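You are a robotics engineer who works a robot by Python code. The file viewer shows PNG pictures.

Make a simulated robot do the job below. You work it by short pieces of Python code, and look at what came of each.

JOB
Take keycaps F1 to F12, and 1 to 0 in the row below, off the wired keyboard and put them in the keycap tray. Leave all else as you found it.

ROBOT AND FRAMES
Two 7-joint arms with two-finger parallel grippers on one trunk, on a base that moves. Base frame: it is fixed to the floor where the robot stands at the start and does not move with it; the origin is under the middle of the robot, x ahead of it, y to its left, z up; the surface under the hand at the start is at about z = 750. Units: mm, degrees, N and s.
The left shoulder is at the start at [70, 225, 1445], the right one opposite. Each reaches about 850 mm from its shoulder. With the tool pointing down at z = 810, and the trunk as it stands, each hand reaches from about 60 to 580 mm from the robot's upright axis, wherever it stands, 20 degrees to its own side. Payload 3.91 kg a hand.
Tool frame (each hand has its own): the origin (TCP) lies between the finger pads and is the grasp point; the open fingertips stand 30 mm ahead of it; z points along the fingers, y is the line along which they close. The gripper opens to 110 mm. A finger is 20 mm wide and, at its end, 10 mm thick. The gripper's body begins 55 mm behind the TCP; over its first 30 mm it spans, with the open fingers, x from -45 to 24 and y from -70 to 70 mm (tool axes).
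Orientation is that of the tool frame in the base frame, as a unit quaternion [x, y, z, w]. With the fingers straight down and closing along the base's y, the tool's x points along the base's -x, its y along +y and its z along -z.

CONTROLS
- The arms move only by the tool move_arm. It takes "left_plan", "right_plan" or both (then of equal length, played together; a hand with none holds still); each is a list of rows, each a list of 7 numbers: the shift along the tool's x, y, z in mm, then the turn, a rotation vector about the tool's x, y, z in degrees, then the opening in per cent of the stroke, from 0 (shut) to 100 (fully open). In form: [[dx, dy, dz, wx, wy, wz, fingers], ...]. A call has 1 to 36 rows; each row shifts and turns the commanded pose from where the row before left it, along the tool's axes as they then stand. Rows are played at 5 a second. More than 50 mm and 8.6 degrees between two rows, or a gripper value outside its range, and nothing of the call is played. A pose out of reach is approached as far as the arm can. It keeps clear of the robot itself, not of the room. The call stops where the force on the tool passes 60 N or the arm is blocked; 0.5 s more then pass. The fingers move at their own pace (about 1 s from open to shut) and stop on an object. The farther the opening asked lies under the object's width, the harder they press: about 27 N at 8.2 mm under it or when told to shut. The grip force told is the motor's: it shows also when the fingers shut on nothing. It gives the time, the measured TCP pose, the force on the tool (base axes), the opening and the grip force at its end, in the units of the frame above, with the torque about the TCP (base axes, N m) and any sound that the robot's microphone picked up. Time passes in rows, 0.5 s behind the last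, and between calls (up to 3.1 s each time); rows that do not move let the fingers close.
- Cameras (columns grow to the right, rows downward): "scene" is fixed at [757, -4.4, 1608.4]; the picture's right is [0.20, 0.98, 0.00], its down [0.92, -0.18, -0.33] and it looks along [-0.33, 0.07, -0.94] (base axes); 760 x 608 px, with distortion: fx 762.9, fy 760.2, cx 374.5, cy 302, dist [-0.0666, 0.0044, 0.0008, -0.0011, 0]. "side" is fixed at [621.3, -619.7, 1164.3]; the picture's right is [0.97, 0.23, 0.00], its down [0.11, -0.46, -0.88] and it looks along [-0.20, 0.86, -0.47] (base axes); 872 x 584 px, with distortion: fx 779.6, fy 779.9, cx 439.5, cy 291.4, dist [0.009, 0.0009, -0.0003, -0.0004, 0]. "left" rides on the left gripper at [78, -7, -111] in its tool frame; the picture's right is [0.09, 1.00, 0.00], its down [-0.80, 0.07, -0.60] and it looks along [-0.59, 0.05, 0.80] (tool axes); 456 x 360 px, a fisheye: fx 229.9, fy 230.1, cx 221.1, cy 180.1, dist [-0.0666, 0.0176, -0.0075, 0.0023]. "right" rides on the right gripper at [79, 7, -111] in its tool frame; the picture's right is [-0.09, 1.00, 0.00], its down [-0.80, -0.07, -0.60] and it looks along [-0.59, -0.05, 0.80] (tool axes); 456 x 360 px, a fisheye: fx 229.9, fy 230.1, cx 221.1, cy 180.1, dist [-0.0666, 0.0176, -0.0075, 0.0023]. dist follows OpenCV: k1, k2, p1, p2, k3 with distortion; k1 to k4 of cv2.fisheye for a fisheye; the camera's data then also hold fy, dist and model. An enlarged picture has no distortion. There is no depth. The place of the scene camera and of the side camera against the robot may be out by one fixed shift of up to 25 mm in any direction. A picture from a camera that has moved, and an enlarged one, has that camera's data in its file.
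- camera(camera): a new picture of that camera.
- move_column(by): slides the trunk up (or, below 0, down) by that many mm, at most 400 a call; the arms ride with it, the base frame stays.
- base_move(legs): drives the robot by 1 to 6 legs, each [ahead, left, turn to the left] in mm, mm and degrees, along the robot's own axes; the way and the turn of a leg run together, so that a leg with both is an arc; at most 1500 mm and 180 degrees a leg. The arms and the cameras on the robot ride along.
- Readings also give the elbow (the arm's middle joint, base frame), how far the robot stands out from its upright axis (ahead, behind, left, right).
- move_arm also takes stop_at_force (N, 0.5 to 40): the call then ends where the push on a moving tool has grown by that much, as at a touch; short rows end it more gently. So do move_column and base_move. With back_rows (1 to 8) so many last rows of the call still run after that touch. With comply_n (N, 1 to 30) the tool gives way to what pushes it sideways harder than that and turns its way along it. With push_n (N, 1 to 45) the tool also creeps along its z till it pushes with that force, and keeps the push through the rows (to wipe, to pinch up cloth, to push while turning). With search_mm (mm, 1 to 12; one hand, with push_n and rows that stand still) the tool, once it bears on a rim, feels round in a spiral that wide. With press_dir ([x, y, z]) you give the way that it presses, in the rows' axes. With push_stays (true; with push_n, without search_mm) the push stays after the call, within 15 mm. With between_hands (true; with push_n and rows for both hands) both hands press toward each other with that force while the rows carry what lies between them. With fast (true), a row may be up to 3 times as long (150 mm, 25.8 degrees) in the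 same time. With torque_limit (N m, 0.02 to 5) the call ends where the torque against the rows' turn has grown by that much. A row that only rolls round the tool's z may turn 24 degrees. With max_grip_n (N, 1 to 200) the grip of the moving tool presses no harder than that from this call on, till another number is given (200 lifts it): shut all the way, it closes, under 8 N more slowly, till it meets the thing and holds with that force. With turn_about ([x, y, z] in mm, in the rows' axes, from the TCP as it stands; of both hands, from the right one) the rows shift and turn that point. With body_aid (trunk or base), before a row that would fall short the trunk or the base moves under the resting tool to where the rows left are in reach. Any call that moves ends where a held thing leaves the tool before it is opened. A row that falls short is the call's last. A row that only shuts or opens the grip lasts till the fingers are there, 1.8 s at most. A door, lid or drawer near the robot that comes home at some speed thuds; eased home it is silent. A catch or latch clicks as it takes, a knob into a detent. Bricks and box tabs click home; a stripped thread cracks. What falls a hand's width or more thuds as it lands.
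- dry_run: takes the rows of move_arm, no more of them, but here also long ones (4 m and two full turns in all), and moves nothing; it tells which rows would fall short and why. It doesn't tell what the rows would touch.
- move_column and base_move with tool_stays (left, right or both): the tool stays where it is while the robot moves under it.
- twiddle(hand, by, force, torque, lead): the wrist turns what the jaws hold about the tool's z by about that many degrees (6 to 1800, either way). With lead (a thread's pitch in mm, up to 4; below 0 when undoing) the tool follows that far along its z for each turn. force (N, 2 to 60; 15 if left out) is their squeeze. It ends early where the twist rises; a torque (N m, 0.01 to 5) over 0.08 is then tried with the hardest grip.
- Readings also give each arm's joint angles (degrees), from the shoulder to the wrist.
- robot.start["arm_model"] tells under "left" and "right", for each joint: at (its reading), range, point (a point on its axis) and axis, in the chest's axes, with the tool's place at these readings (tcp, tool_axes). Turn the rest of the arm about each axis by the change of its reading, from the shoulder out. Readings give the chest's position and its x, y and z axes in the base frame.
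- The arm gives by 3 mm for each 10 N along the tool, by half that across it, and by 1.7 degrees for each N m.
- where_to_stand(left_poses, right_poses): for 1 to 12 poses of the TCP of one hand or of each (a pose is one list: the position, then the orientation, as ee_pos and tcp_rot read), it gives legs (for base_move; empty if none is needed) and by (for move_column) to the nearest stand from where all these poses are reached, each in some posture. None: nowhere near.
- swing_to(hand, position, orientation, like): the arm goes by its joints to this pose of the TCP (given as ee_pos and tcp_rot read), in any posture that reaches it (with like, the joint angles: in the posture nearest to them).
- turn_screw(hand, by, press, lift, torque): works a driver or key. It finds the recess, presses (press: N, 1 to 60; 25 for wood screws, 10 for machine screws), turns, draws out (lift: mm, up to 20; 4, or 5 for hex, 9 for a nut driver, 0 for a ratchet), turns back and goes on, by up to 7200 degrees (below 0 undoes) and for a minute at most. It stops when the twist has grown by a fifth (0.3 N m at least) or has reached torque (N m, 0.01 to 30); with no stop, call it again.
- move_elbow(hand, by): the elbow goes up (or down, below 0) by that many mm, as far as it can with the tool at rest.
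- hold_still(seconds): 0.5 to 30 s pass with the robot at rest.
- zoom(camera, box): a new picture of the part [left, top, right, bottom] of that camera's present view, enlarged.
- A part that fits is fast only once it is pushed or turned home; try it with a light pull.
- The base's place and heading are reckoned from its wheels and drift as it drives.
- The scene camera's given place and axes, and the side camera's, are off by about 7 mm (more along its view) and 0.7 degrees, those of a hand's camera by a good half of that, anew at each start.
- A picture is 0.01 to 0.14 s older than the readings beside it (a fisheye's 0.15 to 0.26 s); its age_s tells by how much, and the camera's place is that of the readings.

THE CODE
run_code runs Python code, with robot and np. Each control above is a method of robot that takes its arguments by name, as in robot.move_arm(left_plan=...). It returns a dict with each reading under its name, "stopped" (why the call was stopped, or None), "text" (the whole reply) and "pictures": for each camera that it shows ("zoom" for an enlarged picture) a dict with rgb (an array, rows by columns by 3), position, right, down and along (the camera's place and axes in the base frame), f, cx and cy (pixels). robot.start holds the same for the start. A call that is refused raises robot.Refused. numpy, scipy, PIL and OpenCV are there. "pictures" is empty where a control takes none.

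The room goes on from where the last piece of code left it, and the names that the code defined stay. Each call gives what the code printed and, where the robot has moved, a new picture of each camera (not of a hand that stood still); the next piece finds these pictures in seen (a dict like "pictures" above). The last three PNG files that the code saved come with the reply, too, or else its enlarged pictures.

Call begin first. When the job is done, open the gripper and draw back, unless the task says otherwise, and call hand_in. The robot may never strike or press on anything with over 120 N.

Request:
begin()

```text
The code runs in /workdir/runs/start0.
time: 0.0
left_ee_pos: [427.8, 117.2, 958.0]
left_tcp_rot: [-0.001, 1.0, 0.0, -0.001]
left_ft_force: [0.6, 0.3, -0.8]
left_moment: [0.01, 0.0, 0.0]
left_gripper_width: 110.0
left_grasp_force: 0.1
left_joint angles: [-1.5, 1.0, -18.6, 95.5, 6.6, -93.7, 12.0]
left_elbow: [82.3, 225.6, 1146.1]
right_ee_pos: [392.5, -204.5, 954.2]
right_tcp_rot: [0.0, 1.0, 0.0, -0.001]
right_ft_force: [-0.2, 0.4, 0.2]
right_moment: [0.01, 0.01, 0.02]
right_gripper_width: 110.1
right_grasp_force: 0.2
right_joint angles: [-11.2, 1.3, -4.9, 104.2, 5.3, -92.9, -0.2]
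right_elbow: [33.3, -230.7, 1146.5]
trunk travel left (down, up): [-940.0, 0.0]
robot x, y, heading: [0.8, 3.6, -0.1]
stands out: [473.0, 265.0, 284.0, 283.0]
chest position: [4.1, -0.8, 1444.1]
chest axes: [[1.0, 0.0, -0.0025], [0.0, 1.0, 0.0002], [0.0025, -0.0002, 1.0]]
at 0 s; pictures: scene, right, left, side
```

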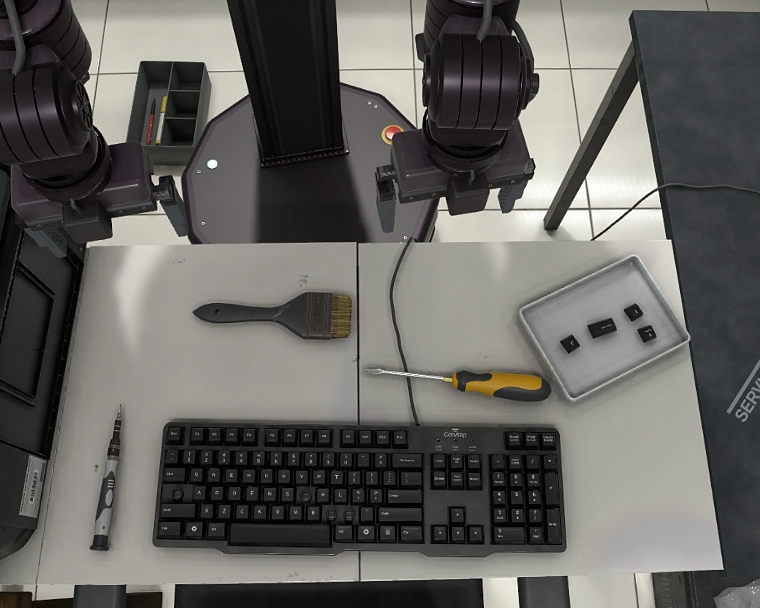

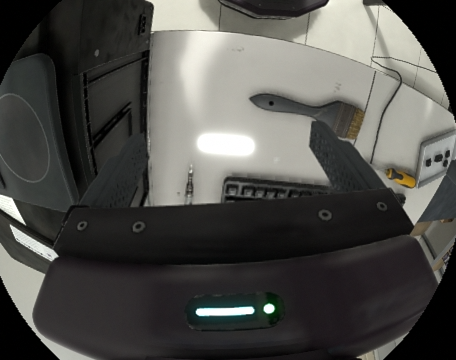

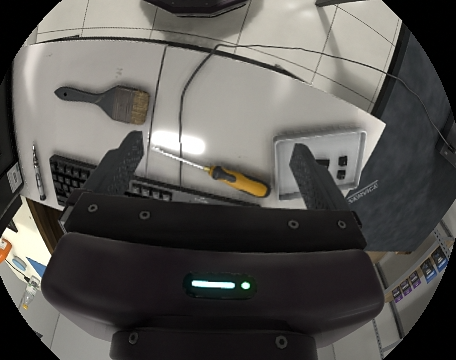

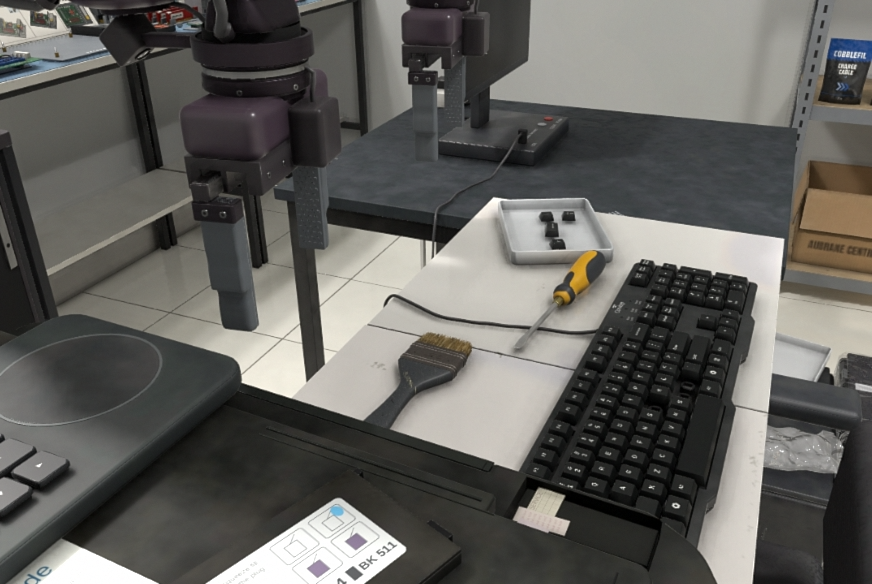

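```python
import numpy as np, cv2
from PIL import Image
print(robot.start.keys())
for k,v in robot.start['pictures'].items():
    print(k,{a:b for a,b in v.items() if a!='rgb'})
print(robot.start['arm_model'])
a=robot.zoom(camera='scene',box=[140,400,360,570])
b=robot.zoom(camera='scene',box=[330,400,580,570])
c=robot.zoom(camera='scene',box=[340,240,710,440])
print(a['text'])
print({x:y for x,y in a['pictures']['zoom'].items() if x!='rgb'}, a['pictures']['zoom']['rgb'].shape)
```

```text
dict_keys(['stopped', 'text', 'time', 'left_ee_pos', 'left_tcp_rot', 'left_ft_force', 'left_moment', 'left_gripper_width', 'left_grasp_force', 'left_joint angles', 'left_elbow', 'right_ee_pos', 'right_tcp_rot', 'right_ft_force', 'right_moment', 'right_gripper_width', 'right_grasp_force', 'right_joint angles', 'right_elbow', 'trunk travel left (down, up)', 'robot x, y, heading', 'stands out', 'chest position', 'chest axes', 'pictures', 'arm_model'])
scene {'position': array([ 757. ,   -4.4, 1608.4]), 'right': array([0.1962, 0.9806, 0.    ]), 'down': array([ 0.9244, -0.185 , -0.3336]), 'along': array([-0.3271,  0.0654, -0.9427]), 'f': 762.9, 'cx': 374.5, 'cy': 302.0, 'fy': 760.2, 'dist': array([-0.0666,  0.0044,  0.0008, -0.0011,  0.    ]), 'model': 'radial', 'age_s': 0.104}
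right {'position': array([ 314.4, -198.9, 1064.3]), 'right': array([ 0.0881,  0.9961, -0.    ]), 'down': array([ 0.8019, -0.071 ,  0.5933]), 'along': array([ 0.591 , -0.0523, -0.805 ]), 'f': 229.9, 'cx': 221.1, 'cy': 180.1, 'fy': 230.1, 'dist': array([-0.0666,  0.0176, -0.0075,  0.0023]), 'model': 'fisheye', 'age_s': 0.171}
left {'position': array([ 351.8,  109.1, 1067.7]), 'right': array([-8.780e-02,  9.961e-01,  7.000e-04]), 'down': array([0.8012, 0.0702, 0.5942]), 'along': array([ 0.5918,  0.0528, -0.8043]), 'f': 229.9, 'cx': 221.1, 'cy': 180.1, 'fy': 230.1, 'dist': array([-0.0666,  0.0176, -0.0075,  0.0023]), 'model': 'fisheye', 'age_s': 0.19}
side {'position': array([ 621.3, -619.7, 1164.3]), 'right': array([0.9731, 0.2305, 0.    ]), 'down': array([ 0.1079, -0.4553, -0.8838]), 'along': array([-0.2037,  0.86  , -0.4679]), 'f': 779.6, 'cx': 439.5, 'cy': 291.4, 'fy': 779.9, 'dist': array([ 0.009 ,  0.0009, -0.0003, -0.0004,  0.    ]), 'model': 'radial', 'age_s': 0.094}
{'left': {'at': [-1.48, 0.98, -18.6, 95.52, 6.62, -93.74, 12.02], 'range': [[-66.0, 170.0], [-23.0, 147.0], [-147.0, 147.0], [2.0, 144.0], [-84.0, 84.0], [-115.0, 115.0], [-172.0, 172.0]], 'point': [[66.3, 155.4, 0.3], [66.3, 225.4, 0.3], [64.2, 226.9, -89.7], [78.3, 224.0, -300.1], [349.0, 132.8, -300.5], [422.2, 117.2, -295.3], [422.4, 117.2, -350.3]], 'axis': [[0.0, -1.0, 0.0002], [0.9997, 0.0, -0.0234], [0.0234, -0.0169, 0.9996], [-0.3193, -0.9476, -0.0085], [-0.0678, 0.0139, 0.9976], [-0.2082, -0.9781, -0.0006], [-0.004, 0.0003, 1.0]], 'slides': [False, False, False, False, False, False, False], 'tcp': [423.0, 117.2, -485.3], 'tool_axes': [[-1.0, 0.0, -0.004], [0.0, 1.0, -0.0003], [0.004, -0.0003, -1.0]]}, 'right': {'at': [-11.23, 1.26, -4.94, 104.25, 5.33, -92.88, -0.24], 'range': [[-66.0, 170.0],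 [-23.0, 147.0], [-147.0, 147.0], [2.0, 144.0], [-84.0, 84.0], [-115.0, 115.0], [-172.0, 172.0]], 'point': [[66.3, -154.6, 0.4], [66.3, -224.6, 0.4], [49.1, -226.7, -87.9], [28.2, -229.6, -297.8], [312.8, -204.3, -302.4], [387.7, -204.6, -298.3], [387.9, -204.6, -353.3]], 'axis': [[0.0, -1.0, 0.0002], [-0.9814, 0.0, 0.1922], [-0.1922, -0.0223, -0.9811], [0.0888, -0.996, 0.0052], [0.0543, -0.0004, -0.9985], [-0.004, -1.0, 0.0002], [0.0041, -0.0002, -1.0]], 'slides': [False, False, False, False, False, False, False], 'tcp': [388.4, -204.6, -488.3], 'tool_axes': [[-1.0, -0.0002, -0.0041], [-0.0002, 1.0, -0.0002], [0.0041, -0.0002, -1.0]]}}
3.41 times; it has an f, cx and cy of its own
{'position': array([ 757. ,   -4.4, 1608.4]), 'right': array([0.1962, 0.9806, 0.    ]), 'down': array([ 0.9244, -0.185 , -0.3336]), 'along': array([-0.3271,  0.0654, -0.9427]), 'f': 2599.7, 'cx': 809.5, 'cy': -328.8, 'age_s': 0.104} (607, 760, 3)
at 0 s; pictures: 002_zoom.png, 003_zoom.png, 004_zoom.png
```

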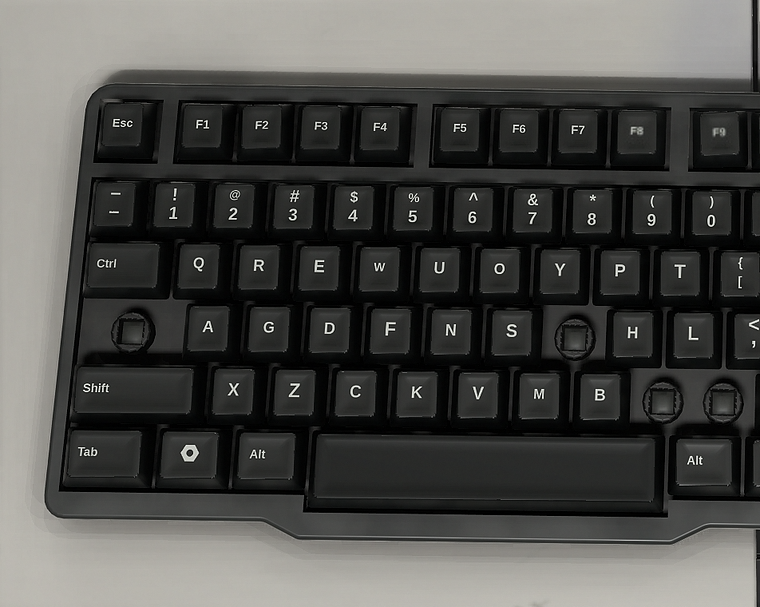

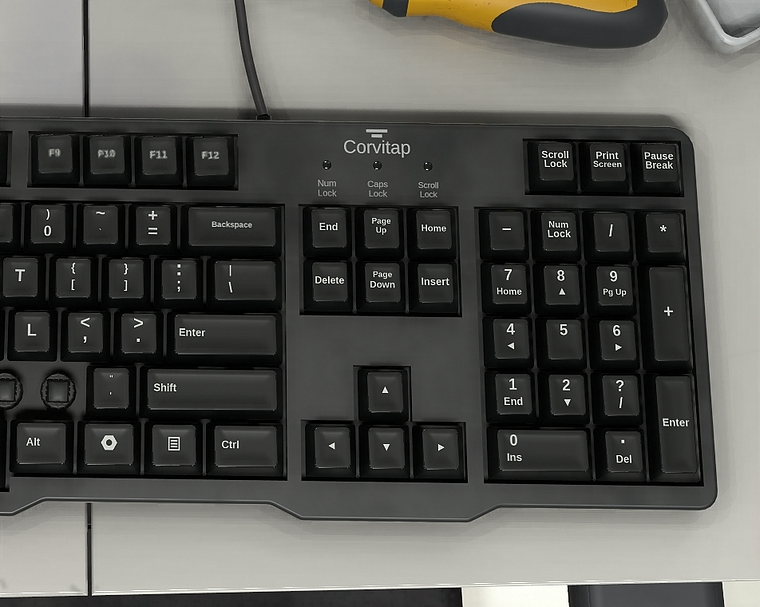

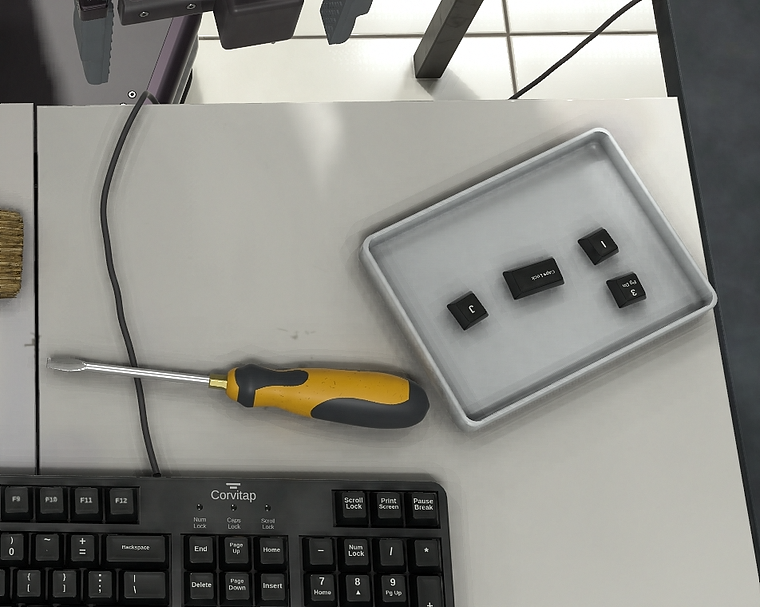

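```python
a=robot.zoom(camera='side',box=[510,370,660,520])
b=robot.zoom(camera='side',box=[560,250,780,400])
c=robot.zoom(camera='side',box=[480,180,640,300])
ZS=[a['pictures']['zoom'],b['pictures']['zoom'],c['pictures']['zoom']]
for z in ZS: print({x:y for x,y in z.items() if x!='rgb'}, z['rgb'].shape)
```

```text
{'position': array([ 621.3, -619.7, 1164.3]), 'right': array([0.9731, 0.2305, 0.    ]), 'down': array([ 0.1079, -0.4553, -0.8838]), 'along': array([-0.2037,  0.86  , -0.4679]), 'f': 3036.1, 'cx': -130.5, 'cy': -306.0, 'age_s': 0.094} (583, 872, 3)
{'position': array([ 621.3, -619.7, 1164.3]), 'right': array([0.9731, 0.2305, 0.    ]), 'down': array([ 0.1079, -0.4553, -0.8838]), 'along': array([-0.2037,  0.86  , -0.4679]), 'f': 3034.4, 'cx': -460.5, 'cy': 160.8, 'age_s': 0.094} (583, 872, 3)
{'position': array([ 621.3, -619.7, 1164.3]), 'right': array([0.9731, 0.2305, 0.    ]), 'down': array([ 0.1079, -0.4553, -0.8838]), 'along': array([-0.2037,  0.86  , -0.4679]), 'f': 3793.6, 'cx': -150.3, 'cy': 541.5, 'age_s': 0.094} (583, 872, 3)
at 0 s; pictures: 005_zoom.png, 006_zoom.png, 007_zoom.png
```

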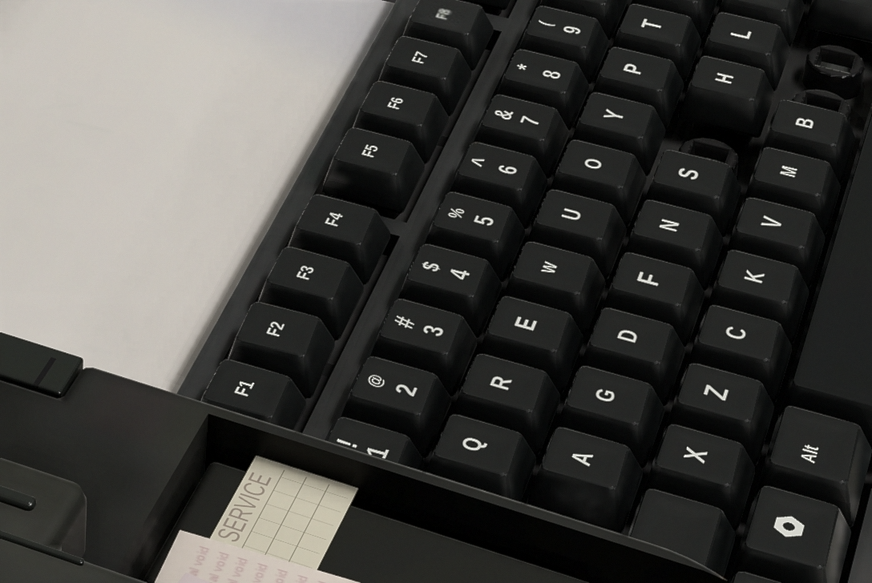

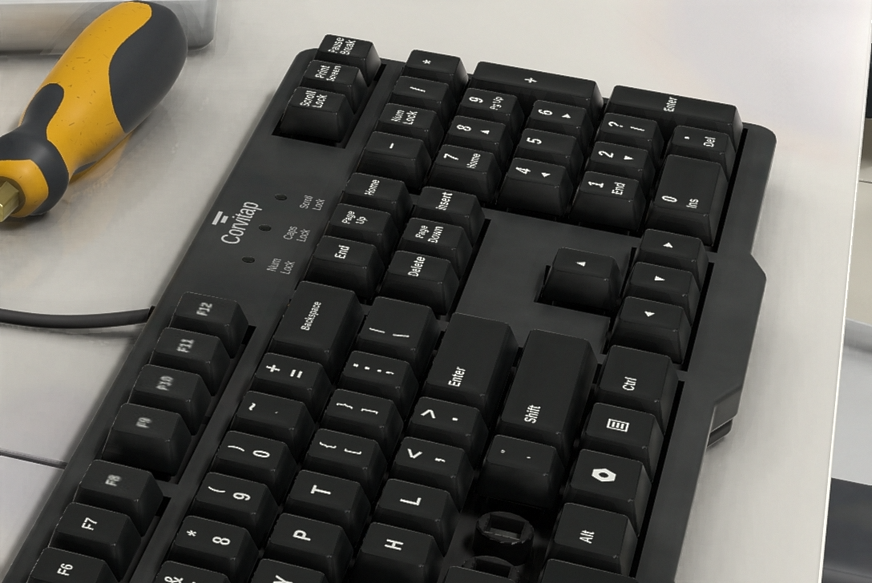

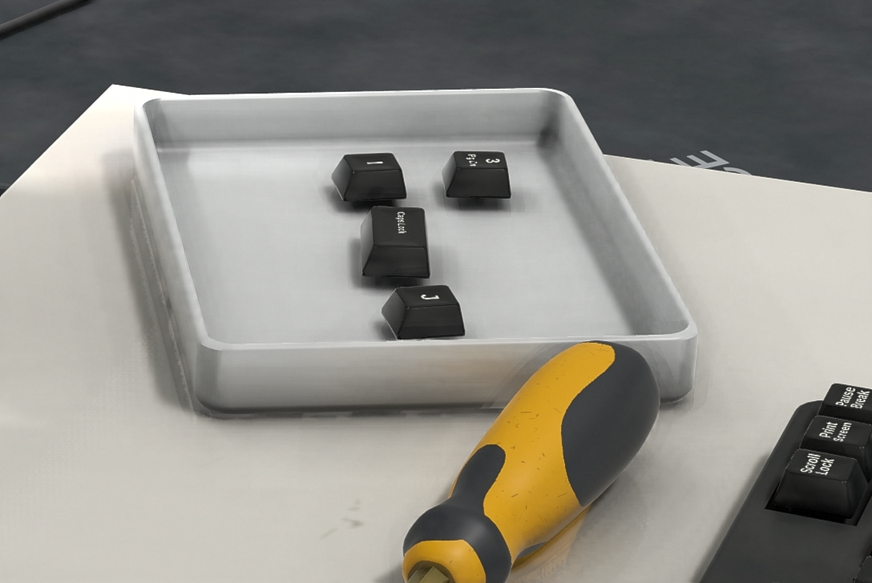

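```python
from scipy.spatial.transform import Rotation as Rot
np.set_printoptions(precision=2,suppress=True)
def ray(c,u,v):
    fy=c.get('fy',c['f'])
    K=np.array([[c['f'],0,c['cx']],[0,fy,c['cy']],[0,0,1]])
    if 'dist' in c and c['dist'] is not None:
        p=np.array([[[u,v]]],float)
        if c['model']=='fisheye': x,y=cv2.fisheye.undistortPoints(p,K,np.array(c['dist'],float))[0,0]
        else: x,y=cv2.undistortPoints(p,K,np.array(c['dist'],float))[0,0]
    else: x,y=(u-c['cx'])/c['f'],(v-c['cy'])/fy
    d=np.array(c['right'])*x+np.array(c['down'])*y+np.array(c['along'])
    return np.array(c['position'],float),d/np.linalg.norm(d)
def onz(c,u,v,z):
    o,d=ray(c,u,v); return o+d*(z-o[2])/d[2]
def proj(c,P):
    P=np.atleast_2d(P)-np.array(c['position'])
    q=np.stack([P@c['right'],P@c['down'],P@c['along']],1)
    fy=c.get('fy',c['f'])
    K=np.array([[c['f'],0,c['cx']],[0,fy,c['cy']],[0,0,1]])
    if 'dist' in c and c['dist'] is not None:
        if c['model']=='fisheye': return cv2.fisheye.projectPoints(q[None],np.zeros(3),np.zeros(3),K,np.array(c['dist'],float))[0][0]
        return cv2.projectPoints(q,np.zeros(3),np.zeros(3),K,np.array(c['dist'],float))[0][:,0]
    return np.stack([q[:,0]/q[:,2]*c['f']+c['cx'],q[:,1]/q[:,2]*fy+c['cy']],1)
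def tri(*rs):
    A=np.zeros((3,3));b=np.zeros(3)
    for o,d in rs:
        M=np.eye(3)-np.outer(d,d);A+=M;b+=M@o
    p=np.linalg.solve(A,b)
    return p,[round(float(np.linalg.norm(np.cross(p-o,d))),2) for o,d in rs]
def Z(cam,box): return robot.zoom(camera=cam,box=[float(x) for x in box])['pictures']['zoom']
S1=Z('scene',[140,400,360,570]);S2=Z('scene',[330,400,580,570]);S3=Z('scene',[340,240,710,440])
pairs={'F1':(S1,202,125,ZS[0],244,388),'F4':(S1,380,127,ZS[0],334,219),'F5':(S1,460,128,ZS[0],371,151),'F8':(S1,637,131,ZS[0],443,14),
'F12':(S2,210,155,ZS[1],204,309),'2':(S1,233,214,ZS[0],406,390),'6':(S1,472,217,ZS[0],508,169),'9':(S1,651,220,ZS[0],572,30),'R':(S1,258,265,ZS[0],501,383),'Y':(S1,560,270,ZS[0],613,115),
'X':(S1,233,390,ZS[0],695,455),'Pause':(S2,658,160,ZS[1],340,45),'J':(S3,471,309,ZS[2],429,296),'LED':(S2,377,166,ZS[1],265,228)}
for k,(c1,u1,v1,c2,u2,v2) in pairs.items():
    print(k,*tri(ray(c1,u1,v1),ray(c2,u2,v2)))
Image.fromarray(Z('side',[170,190,350,340])['rgb']).save('a.png')
Image.fromarray(Z('scene',[160,410,280,490])['rgb']).save('b.png')
```

```text
F1 [ 584.47 -167.09  778.48] [2.86, 2.86]
F4 [ 596.14 -111.53  778.68] [2.72, 2.72]
F5 [601.47 -86.59 778.78] [2.72, 2.72]
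F8 [613.15 -31.44 779.09] [2.35, 2.35]
F12 [630.31  49.02 780.  ] [2.07, 2.07]
2 [ 614.4  -160.93  778.76] [2.92, 2.92]
6 [629.97 -87.17 779.37] [2.71, 2.71]
9 [641.67 -32.05 779.59] [2.4, 2.4]
R [ 631.74 -155.21  779.12] [2.99, 2.99]
Y [651.26 -62.71 779.41] [2.41, 2.41]
X [ 667.65 -167.6   779.43] [2.81, 2.81]
Pause [663.16 206.61 782.14] [1.22, 1.22]
J [561.05 265.86 771.17] [0.81, 0.81]
LED [644.72 108.21 772.61] [1.82, 1.82]
at 0 s; pictures: a.png, b.png
```

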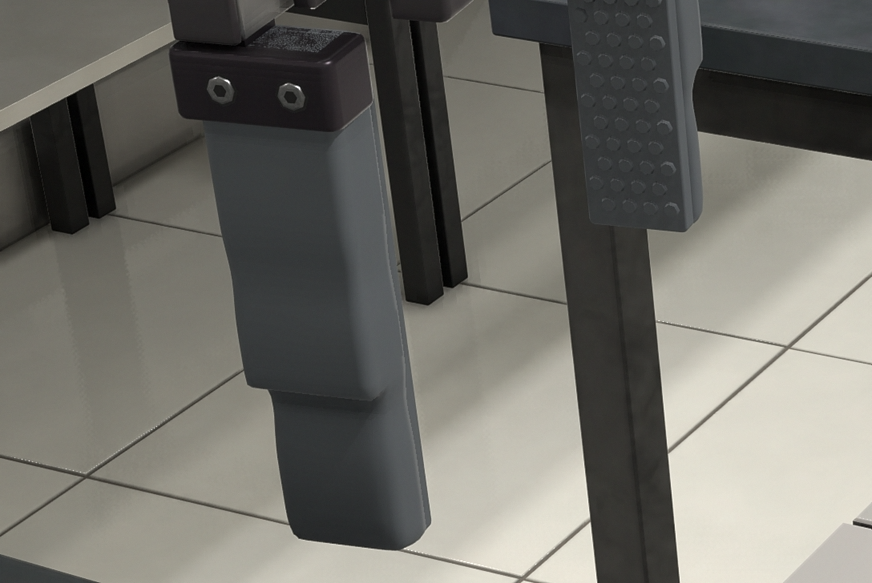

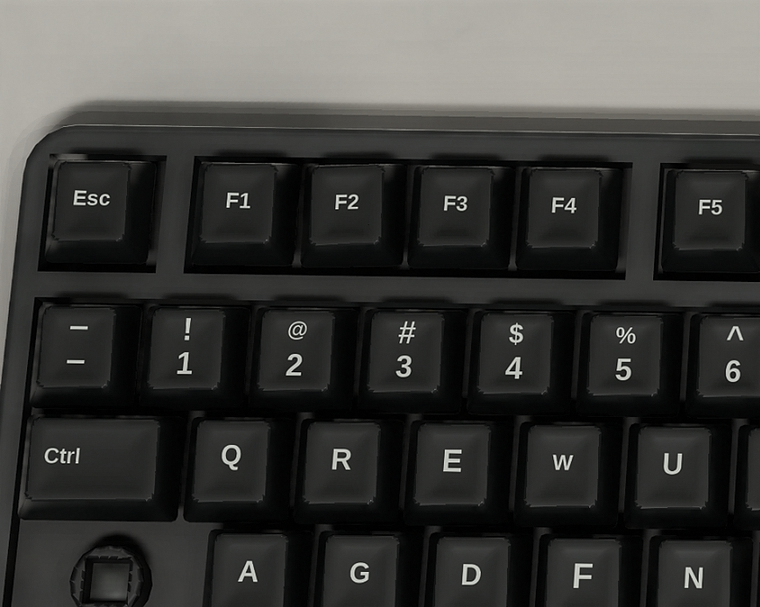

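```python
sc=robot.start['pictures']['scene']
for n,(u,v,z) in dict(tNR=(88,246,750),tNL=(670,240,750),tFL=(722,569,750),tFR=(35,583,750),kNR=(163,420,772),kNL=(560,427,772),kFL=(566,551,772),kFR=(153,544,772),cable=(410,238,750),
   tr1=(518,310,770),tr2=(637,254,770),tr3=(691,339,770),tr4=(570,402,770)).items():
    print(n,onz(sc,u,v,z))
def quat(R): return [float(x) for x in Rot.from_matrix(R).as_quat()]
r=np.array([0.2076,0.9782,0]); c=np.array([0.9782,-0.2076,0])
def mk(y,z):
    y=np.array(y,float);z=np.array(z,float);return np.stack([np.cross(y,z),y,z],1)
for sg in (1,-1):
    R=mk(sg*c,[0,0,-1]); print('x axis',R[:,0])
    P=[[584,-167,800],[610,-180,800],[630,49,800],[545,290,800]]
    print(robot.where_to_stand(left_poses=[p+quat(R) for p in P])['text'])
    print(robot.where_to_stand(right_poses=[p+quat(R) for p in P])['text'])
Image.fromarray(Z('left',[100,0,456,140])['rgb']).save('a.png')
Image.fromarray(Z('right',[0,0,300,240])['rgb']).save('b.png')
Image.fromarray(Z('scene',[0,0,450,300])['rgb']).save('c.png')
```

```text
tNR [ 317.2  -277.77  750.  ]
tNL [450.67 431.9  750.  ]
tFL [834.97 364.41 750.  ]
tFR [ 702.84 -365.73  750.  ]
kNR [ 557.28 -203.52  772.  ]
kNL [651.2  225.92 772.  ]
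kFL [779.98 196.78 772.  ]
kFR [ 687.56 -228.94  772.  ]
cable [385.46 114.49 750.  ]
tr1 [508.59 215.74 770.  ]
tr2 [467.7  375.81 770.  ]
tr3 [582.88 405.16 770.  ]
tr4 [625.96 245.22 770.  ]
x axis [0.21 0.98 0.  ]
legs: [[75.0, -75.0, 0.0], [0.0, 0.0, -15.0]]
by: -300.0
legs: [[75.0, 150.0, 0.0], [0.0, 0.0, 15.0]]
by: -300.0
x axis [-0.21 -0.98 -0.  ]
legs: [[75.0, -75.0, 0.0], [0.0, 0.0, -15.0]]
by: -300.0
legs: [[75.0, 150.0, 0.0], [0.0, 0.0, 15.0]]
by: -300.0
at 0 s; pictures: scene, side, a.png, b.png, c.png
```

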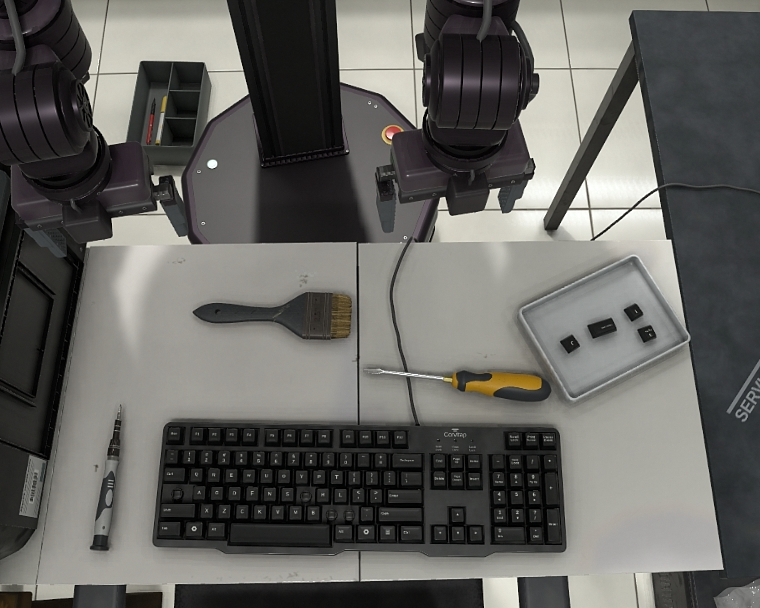

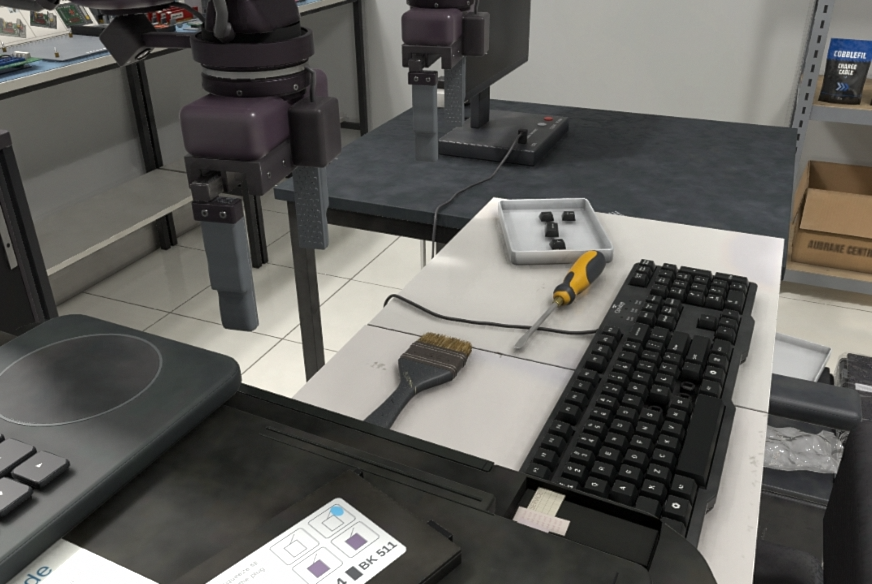

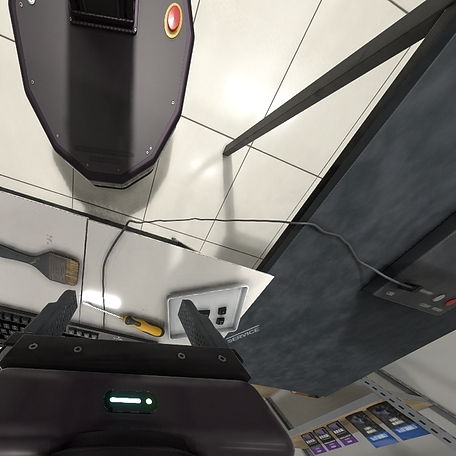

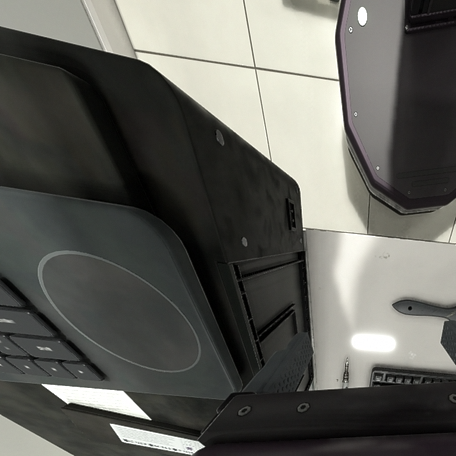

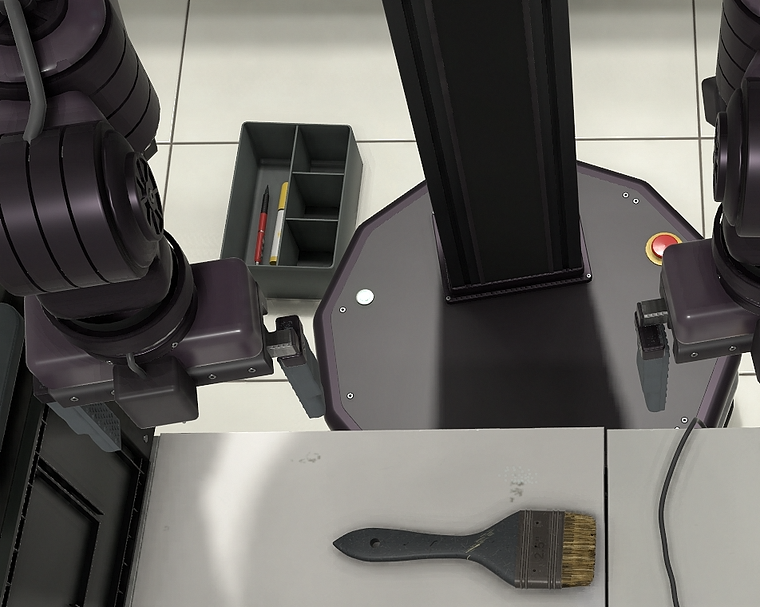

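```python
ST={'last':robot.start}
def upd(r):
    ST['last']=r; return r
def pose(h,r=None):
    r=r or ST['last']
    return np.array(r[h+'_ee_pos'],float),Rot.from_quat(r[h+'_tcp_rot']).as_matrix()
GR={'left':100.,'right':100.}
def rows_between(p0,R0,p1,R1,g,step=40,astep=7,n=None):
    rv=Rot.from_matrix(R0.T@R1).as_rotvec(degrees=True)
    if n is None: n=int(max(1,np.ceil(np.linalg.norm(p1-p0)/step),np.ceil(np.linalg.norm(rv)/astep)))
    rows=[];R=R0.copy();dR=Rot.from_rotvec(rv/n,degrees=True).as_matrix()
    for i in range(n):
        d=R.T@((p1-p0)/n)
        rows.append([*map(float,d),*map(float,rv/n),float(g)]);R=R@dR
    return rows
def brief(h,r=None):
    r=r or ST['last']
    print(h,'t',r['time'],'p',r[h+'_ee_pos'],'F',r[h+'_ft_force'],'M',r[h+'_moment'],'w',r[h+'_gripper_width'],'g',r[h+'_grasp_force'],'stop',r['stopped'])
def go(h,p=None,R=None,g=None,step=40,astep=7,quiet=False,**kw):
    p0,R0=pose(h)
    p=p0 if p is None else np.array(p,float); R=R0 if R is None else R
    if g is not None: GR[h]=g
    rows=rows_between(p0,R0,p,R,GR[h],step,astep)
    for i in range(0,len(rows),36):
        r=upd(robot.move_arm(**{h+'_plan':rows[i:i+36]},**kw))
        if r['stopped']: break
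    if not quiet: brief(h)
    return r
r=go('left',[270,117,958])
print(r['text'])
Image.fromarray(Z('left',[60,0,400,270])['rgb']).save('a.png')
for n,(u,v,z) in dict(o1=(205,63,90),o2=(194,148,90),o3=(140,62,90)).items(): print(n,onz(sc,u,v,z))
```

```text
left t 1.3 p [269.3, 118.0, 957.9] F [-1.2, 0.9, -0.5] M [-0.01, -0.02, -0.02] w 110.0 g 0.1 stop None
time: 1.3
left_ee_pos: [269.3, 118.0, 957.9]
left_tcp_rot: [0.0, 1.0, 0.0, 0.001]
left_ft_force: [-1.2, 0.9, -0.5]
left_moment: [-0.01, -0.02, -0.02]
left_gripper_width: 110.0
left_grasp_force: 0.1
left_joint angles: [-26.1, 15.2, -28.6, 118.7, 11.1, -88.7, 21.0]
left_elbow: [-42.3, 293.7, 1177.9]
right_ee_pos: [392.0, -204.8, 954.5]
right_tcp_rot: [0.0, 1.0, 0.0, -0.001]
right_ft_force: [0.1, -0.4, 0.6]
right_moment: [-0.02, 0.03, -0.01]
right_gripper_width: 110.1
right_grasp_force: 0.0
right_joint angles: [-11.0, 1.2, -4.9, 104.0, 5.3, -93.0, -0.3]
right_elbow: [33.0, -230.2, 1145.9]
left joints allow a turn about the tool's z of: [260.0, -200.0]
trunk travel left (down, up): [-940.0, 0.0]
robot x, y, heading: [0.8, 3.6, -0.1]
stands out: [438.0, 265.0, 364.0, 282.0]
chest position: [0.8, 0.0, 1445.2]
chest axes: [[1.0, -0.0001, -0.0008], [0.0, 1.0, -0.0004], [0.0008, 0.0004, 1.0]]
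o1 [-449.35 -178.12   90.  ]
o2 [-219.17 -230.5    90.  ]
o3 [-485.34 -332.34   90.  ]
at 1 s; pictures: scene, left, side, a.png
```

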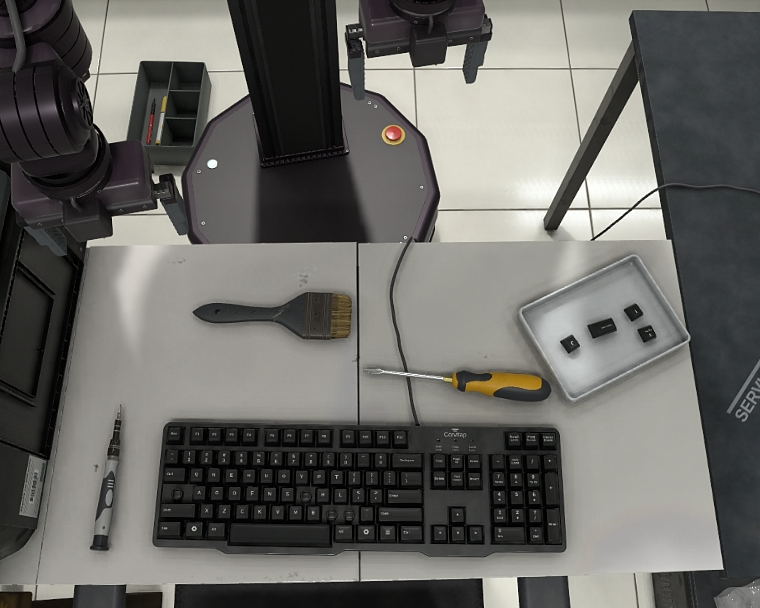

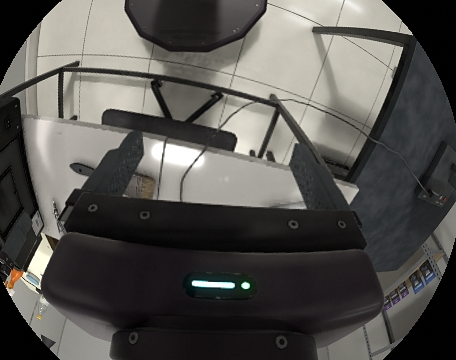

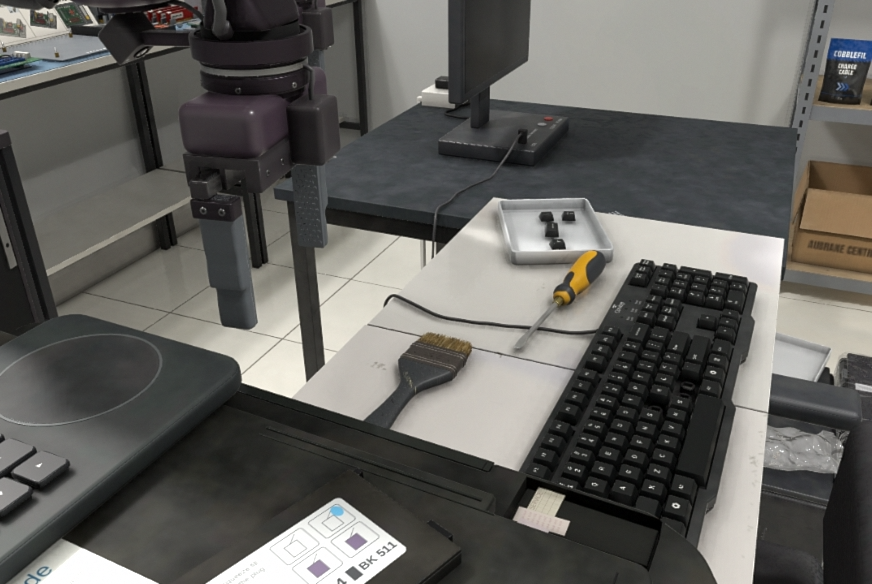

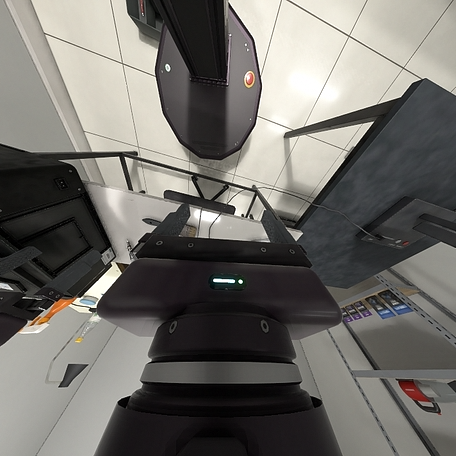

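```python
L=seen['left']
for z in (0,100,200,300,400):
    print(z,onz(L,66,68,z),onz(L,175,78,z),onz(L,277,100,z), 'base front',onz(L,195,52,z))
Image.fromarray(Z('left',[50,20,300,160])['rgb']).save('a.png')
Image.fromarray(Z('right',[0,20,170,220])['rgb']).save('b.png')
Image.fromarray(Z('scene',[0,150,300,600])['rgb']).save('c.png')
```

```text
0 [ 297.77 -730.47    0.  ] [403.41 -91.18   0.  ] [469.4  405.54   0.  ] base front [271.27  -4.06   0.  ]
100 [ 287.85 -651.89  100.  ] [383.6  -72.45 100.  ] [443.41 377.77 100.  ] base front [263.83   6.52 100.  ]
200 [ 277.93 -573.32  200.  ] [363.79 -53.72 200.  ] [417.42 350.   200.  ] base front [256.39  17.09 200.  ]
300 [ 268.01 -494.74  300.  ] [343.98 -34.99 300.  ] [391.44 322.23 300.  ] base front [248.95  27.67 300.  ]
400 [ 258.09 -416.16  400.  ] [324.17 -16.26 400.  ] [365.45 294.46 400.  ] base front [241.51  38.24 400.  ]
at 1 s; pictures: a.png, b.png, c.png
```

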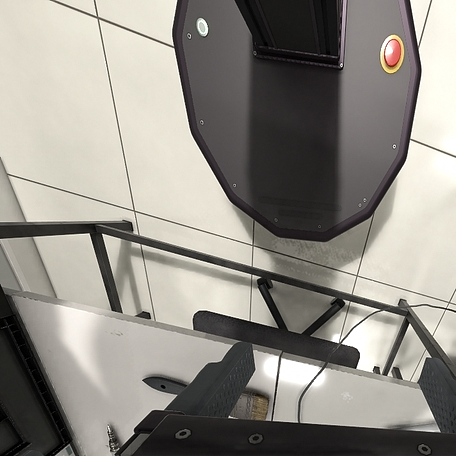

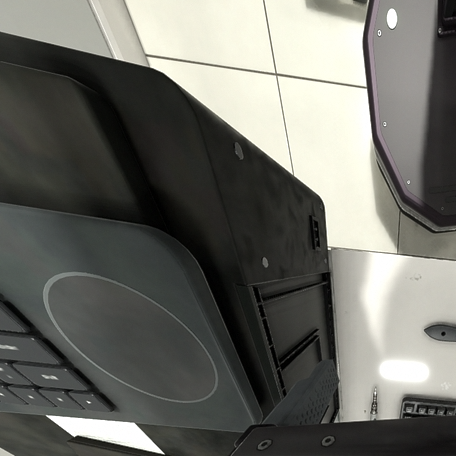

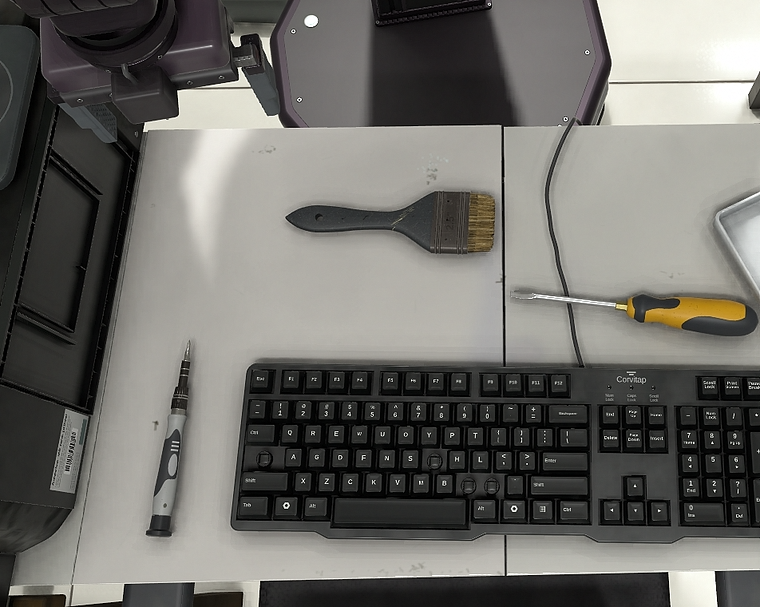

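```python
sd=robot.start['pictures']['side']; rc=robot.start['pictures']['right']
print('ring',tri(ray(sd,78,377),ray(rc,16,137)))
print('corner',tri(ray(sd,238,366),ray(sc,9,226)))
print('corner',tri(ray(sd,72,315),ray(rc,52,60)))
from scipy.optimize import least_squares
AM=robot.start['arm_model']
def fk(h,q,chain=False):
    m=AM[h];R=np.eye(3);t=np.zeros(3);pts=[]
    for i in range(7):
        a=np.array(m['axis'][i]);a/=np.linalg.norm(a);p=np.array(m['point'][i])
        pts.append(R@p+t)
        Ri=Rot.from_rotvec(a*np.radians(q[i]-m['at'][i])).as_matrix()
        t=R@(p-Ri@p)+t;R=R@Ri
    P=R@np.array(m['tcp'])+t;RR=R@np.array(m['tool_axes']).T
    return (P,RR,np.array(pts)) if chain else (P,RR)
def ik(h,p,R,ch,hd,q0=None,n=6):
    C=Rot.from_euler('z',hd,degrees=True).as_matrix()
    pl=C.T@(np.array(p)-ch);Rl=C.T@R
    rg=np.array(AM[h]['range']);mid=rg.mean(1);half=(rg[:,1]-rg[:,0])/2
    best=None;rng=np.random.default_rng(0)
    for k in range(n):
        s=np.array(q0 if (q0 is not None and k==0) else AM[h]['at'],float)
        if k>0: s=np.clip(s+rng.normal(0,40,7),rg[:,0]+2,rg[:,1]-2)
        def f(q):
            P,RR=fk(h,q)
            return np.r_[P-pl,Rot.from_matrix(RR.T@Rl).as_rotvec(degrees=True)*3,0.8*((q-mid)/half)**3]
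        o=least_squares(f,s,bounds=(rg[:,0],rg[:,1]),max_nfev=60)
        if best is None or o.cost<best.cost: best=o
    P,RR,pts=fk(h,best.x,True)
    return best.x,np.linalg.norm(best.fun[:6]),C@pts[3]+ch
RW=np.array([0.2076,0.9782,0]); CL=np.array([0.9782,-0.2076,0]); UP=np.array([0,0,1.])
def ori(sg,lean=0,roll=0):
    # closing axis along sg*CL ; lean>0: hand body toward the robot ; roll>0: hand body toward +RW (left)
    R=mk(sg*CL,[0,0,-1])
    R=Rot.from_rotvec(-CL*roll,degrees=True).as_matrix()@R
    R=Rot.from_rotvec(-RW*lean,degrees=True).as_matrix()@R
    return R
print(ori(1,10,0)[:,2],ori(1,0,30)[:,2])
for ch,hd in (((78,-15,1225),-12),):
  for sg in (1,-1):
    for p,le,ro in (((608,-180,808),0,0),((608,-180,808),12,45),((608,-180,808),12,-45),((630,49,808),0,0),((645,-14,808),12,45),((545,290,800),0,0)):
        R=ori(sg,le,ro);tip=np.array(p)-[0,0,30];q,e,el=ik('left',tip-30*R[:,2],R,np.array(ch),hd,n=3)
        print(sg,p,le,ro,q.round(0),round(e,1),el.round(0))
```

```text
ring (array([ 354.19, -349.54,  948.76]), [17.29, 17.29])
corner (array([ 402.68, -287.35,  933.26]), [25.76, 25.76])
corner (array([ 311.98, -291.08,  946.56]), [14.09, 14.09])
[ 0.17 -0.04 -0.98] [-0.1  -0.49 -0.87]
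1 (608, -180, 808) 0 0 [ 43. -16. -19.  43. -54. -87. -12.] 0.0 [ 378.   63. 1030.]
1 (608, -180, 808) 12 45 [ 39.  17. -46.  64. -57. -11.   5.] 0.0 [ 396.  221. 1008.]
1 (608, -180, 808) 12 -45 [ 48. -23. -64.  31.  -3. -99. -31.] 31.3 [ 363.   18. 1052.]
1 (630, 49, 808) 0 0 [  17.   -0.   -9.   85.   12. -102.  -93.] 0.0 [294. 164. 945.]
1 (645, -14, 808) 12 45 [ 37.  34. -39.  65. -67.   2.  -2.] 0.0 [ 386.  308. 1030.]
1 (545, 290, 800) 0 0 [  -1.   -1.   28.  105.   -0. -104. -117.] 0.0 [203. 195. 925.]
-1 (608, -180, 808) 0 0 [ 34. -18. -26.  55.   9. -93. 112.] 0.0 [ 337.   56. 1001.]
-1 (608, -180, 808) 12 45 [ 26.  -7.   2.  60. -69. -50. 154.] 0.0 [326. 124. 966.]
-1 (608, -180, 808) 12 -45 [ 48. -23. -64.  31.  -3. -99. 149.] 31.4 [ 363.   18. 1052.]
-1 (630, 49, 808) 0 0 [  18.    1.  -14.   83.   28. -102.   76.] 0.0 [302. 170. 947.]
-1 (645, -14, 808) 12 45 [  35.  -23.   38.   67.   59. -100.    4.] 0.0 [ 338.   52. 1004.]
-1 (545, 290, 800) 0 0 [  -3.    6.   18.  104.   27. -104.   46.] 0.0 [202. 227. 927.]
at 1 s; pictures: none, as the robot has not moved
```

```python
go('right',[380,-80,1000]); go('left',[380,160,1000])
r=upd(robot.base_move(legs=[[74,-14,0],[0,0,-12]])); print(r['text'])
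```

```text
right t 3.6 p [382.0, -81.4, 999.8] F [-0.6, -0.1, 0.4] M [0.0, -0.01, 0.01] w 110.1 g 0.0 stop None
left t 6.4 p [378.8, 159.5, 999.5] F [-0.5, 0.3, -0.3] M [0.01, 0.01, 0.0] w 110.0 g 0.1 stop None
time: 8.8
left_ee_pos: [474.9, 66.3, 999.9]
left_tcp_rot: [0.101, 0.995, 0.001, -0.001]
left_ft_force: [0.4, 0.0, -0.1]
left_moment: [0.0, 0.02, -0.05]
left_gripper_width: 110.0
left_grasp_force: 0.0
left_joint angles: [-12.2, -3.3, -4.2, 111.7, -22.9, -100.5, 26.0]
left_elbow: [137.8, 183.1, 1148.0]
right_ee_pos: [428.5, -172.0, 999.5]
right_tcp_rot: [0.101, 0.995, 0.0, -0.001]
right_ft_force: [-0.1, -0.3, 0.5]
right_moment: [-0.01, 0.01, 0.01]
right_gripper_width: 110.1
right_grasp_force: 0.1
right_joint angles: [-6.3, 3.4, -25.4, 107.4, 2.1, -100.3, 23.6]
right_elbow: [75.1, -253.1, 1142.5]
trunk travel left (down, up): [-940.0, 0.0]
robot x, y, heading: [71.8, -16.0, -11.3]
stands out: [430.0, 265.0, 283.0, 299.0]
chest position: [75.1, -15.1, 1446.1]
chest axes: [[0.9794, -0.202, -0.0023], [0.202, 0.9794, 0.0], [0.0022, -0.0004, 1.0]]
at 9 s; pictures: scene, right, left, side
```

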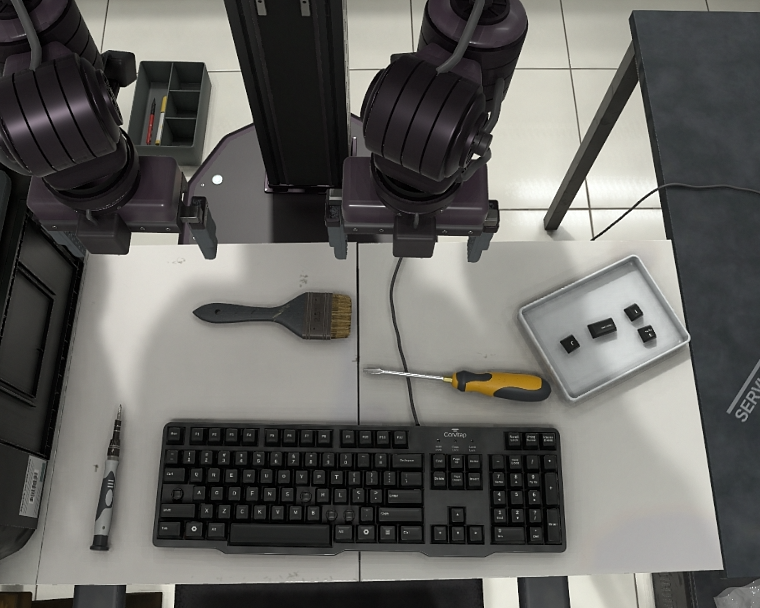

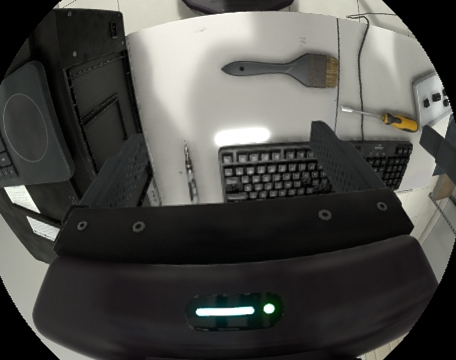

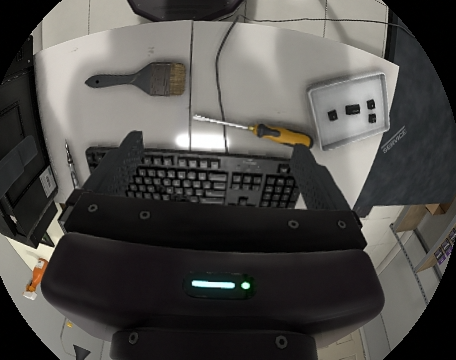

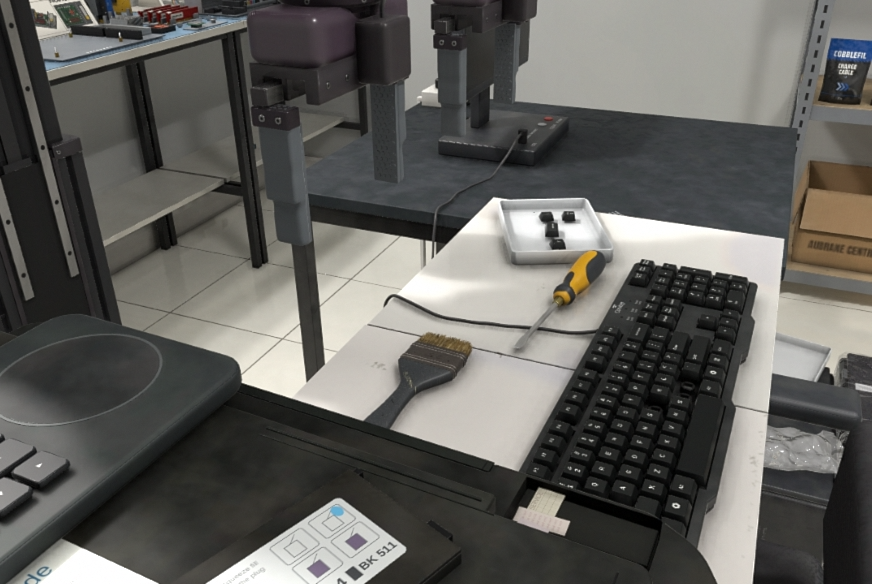

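```python
r=upd(robot.move_column(by=-190,tool_stays='both')); print(r['text'])
```

```text
time: 9.3
left_ee_pos: [475.4, 66.3, 999.7]
left_tcp_rot: [0.102, 0.995, 0.001, -0.001]
left_ft_force: [-0.1, 0.9, 0.2]
left_moment: [0.01, -0.02, -0.01]
left_gripper_width: 110.0
left_grasp_force: 0.1
left_joint angles: [-12.2, -3.3, -4.2, 111.6, -22.9, -100.5, 26.0]
left_elbow: [137.8, 183.1, 1148.0]
left hand out of reach, approached as far as the arm can: row 1
right_ee_pos: [428.9, -172.1, 999.2]
right_tcp_rot: [0.101, 0.995, 0.0, -0.001]
right_ft_force: [-0.7, 0.0, 0.1]
right_moment: [0.0, 0.0, 0.01]
right_gripper_width: 110.1
right_grasp_force: 0.2
right_joint angles: [-6.2, 3.4, -25.4, 107.4, 2.1, -100.3, 23.5]
right_elbow: [77.4, -254.5, 1145.4]
trunk travel left (down, up): [-940.0, 0.0]
robot x, y, heading: [71.9, -16.0, -11.3]
stands out: [431.0, 265.0, 283.0, 298.0]
chest position: [75.4, -15.1, 1446.1]
chest axes: [[0.9794, -0.2021, -0.0025], [0.2021, 0.9794, -0.0001], [0.0025, -0.0004, 1.0]]
at 9 s; pictures: scene, side
```

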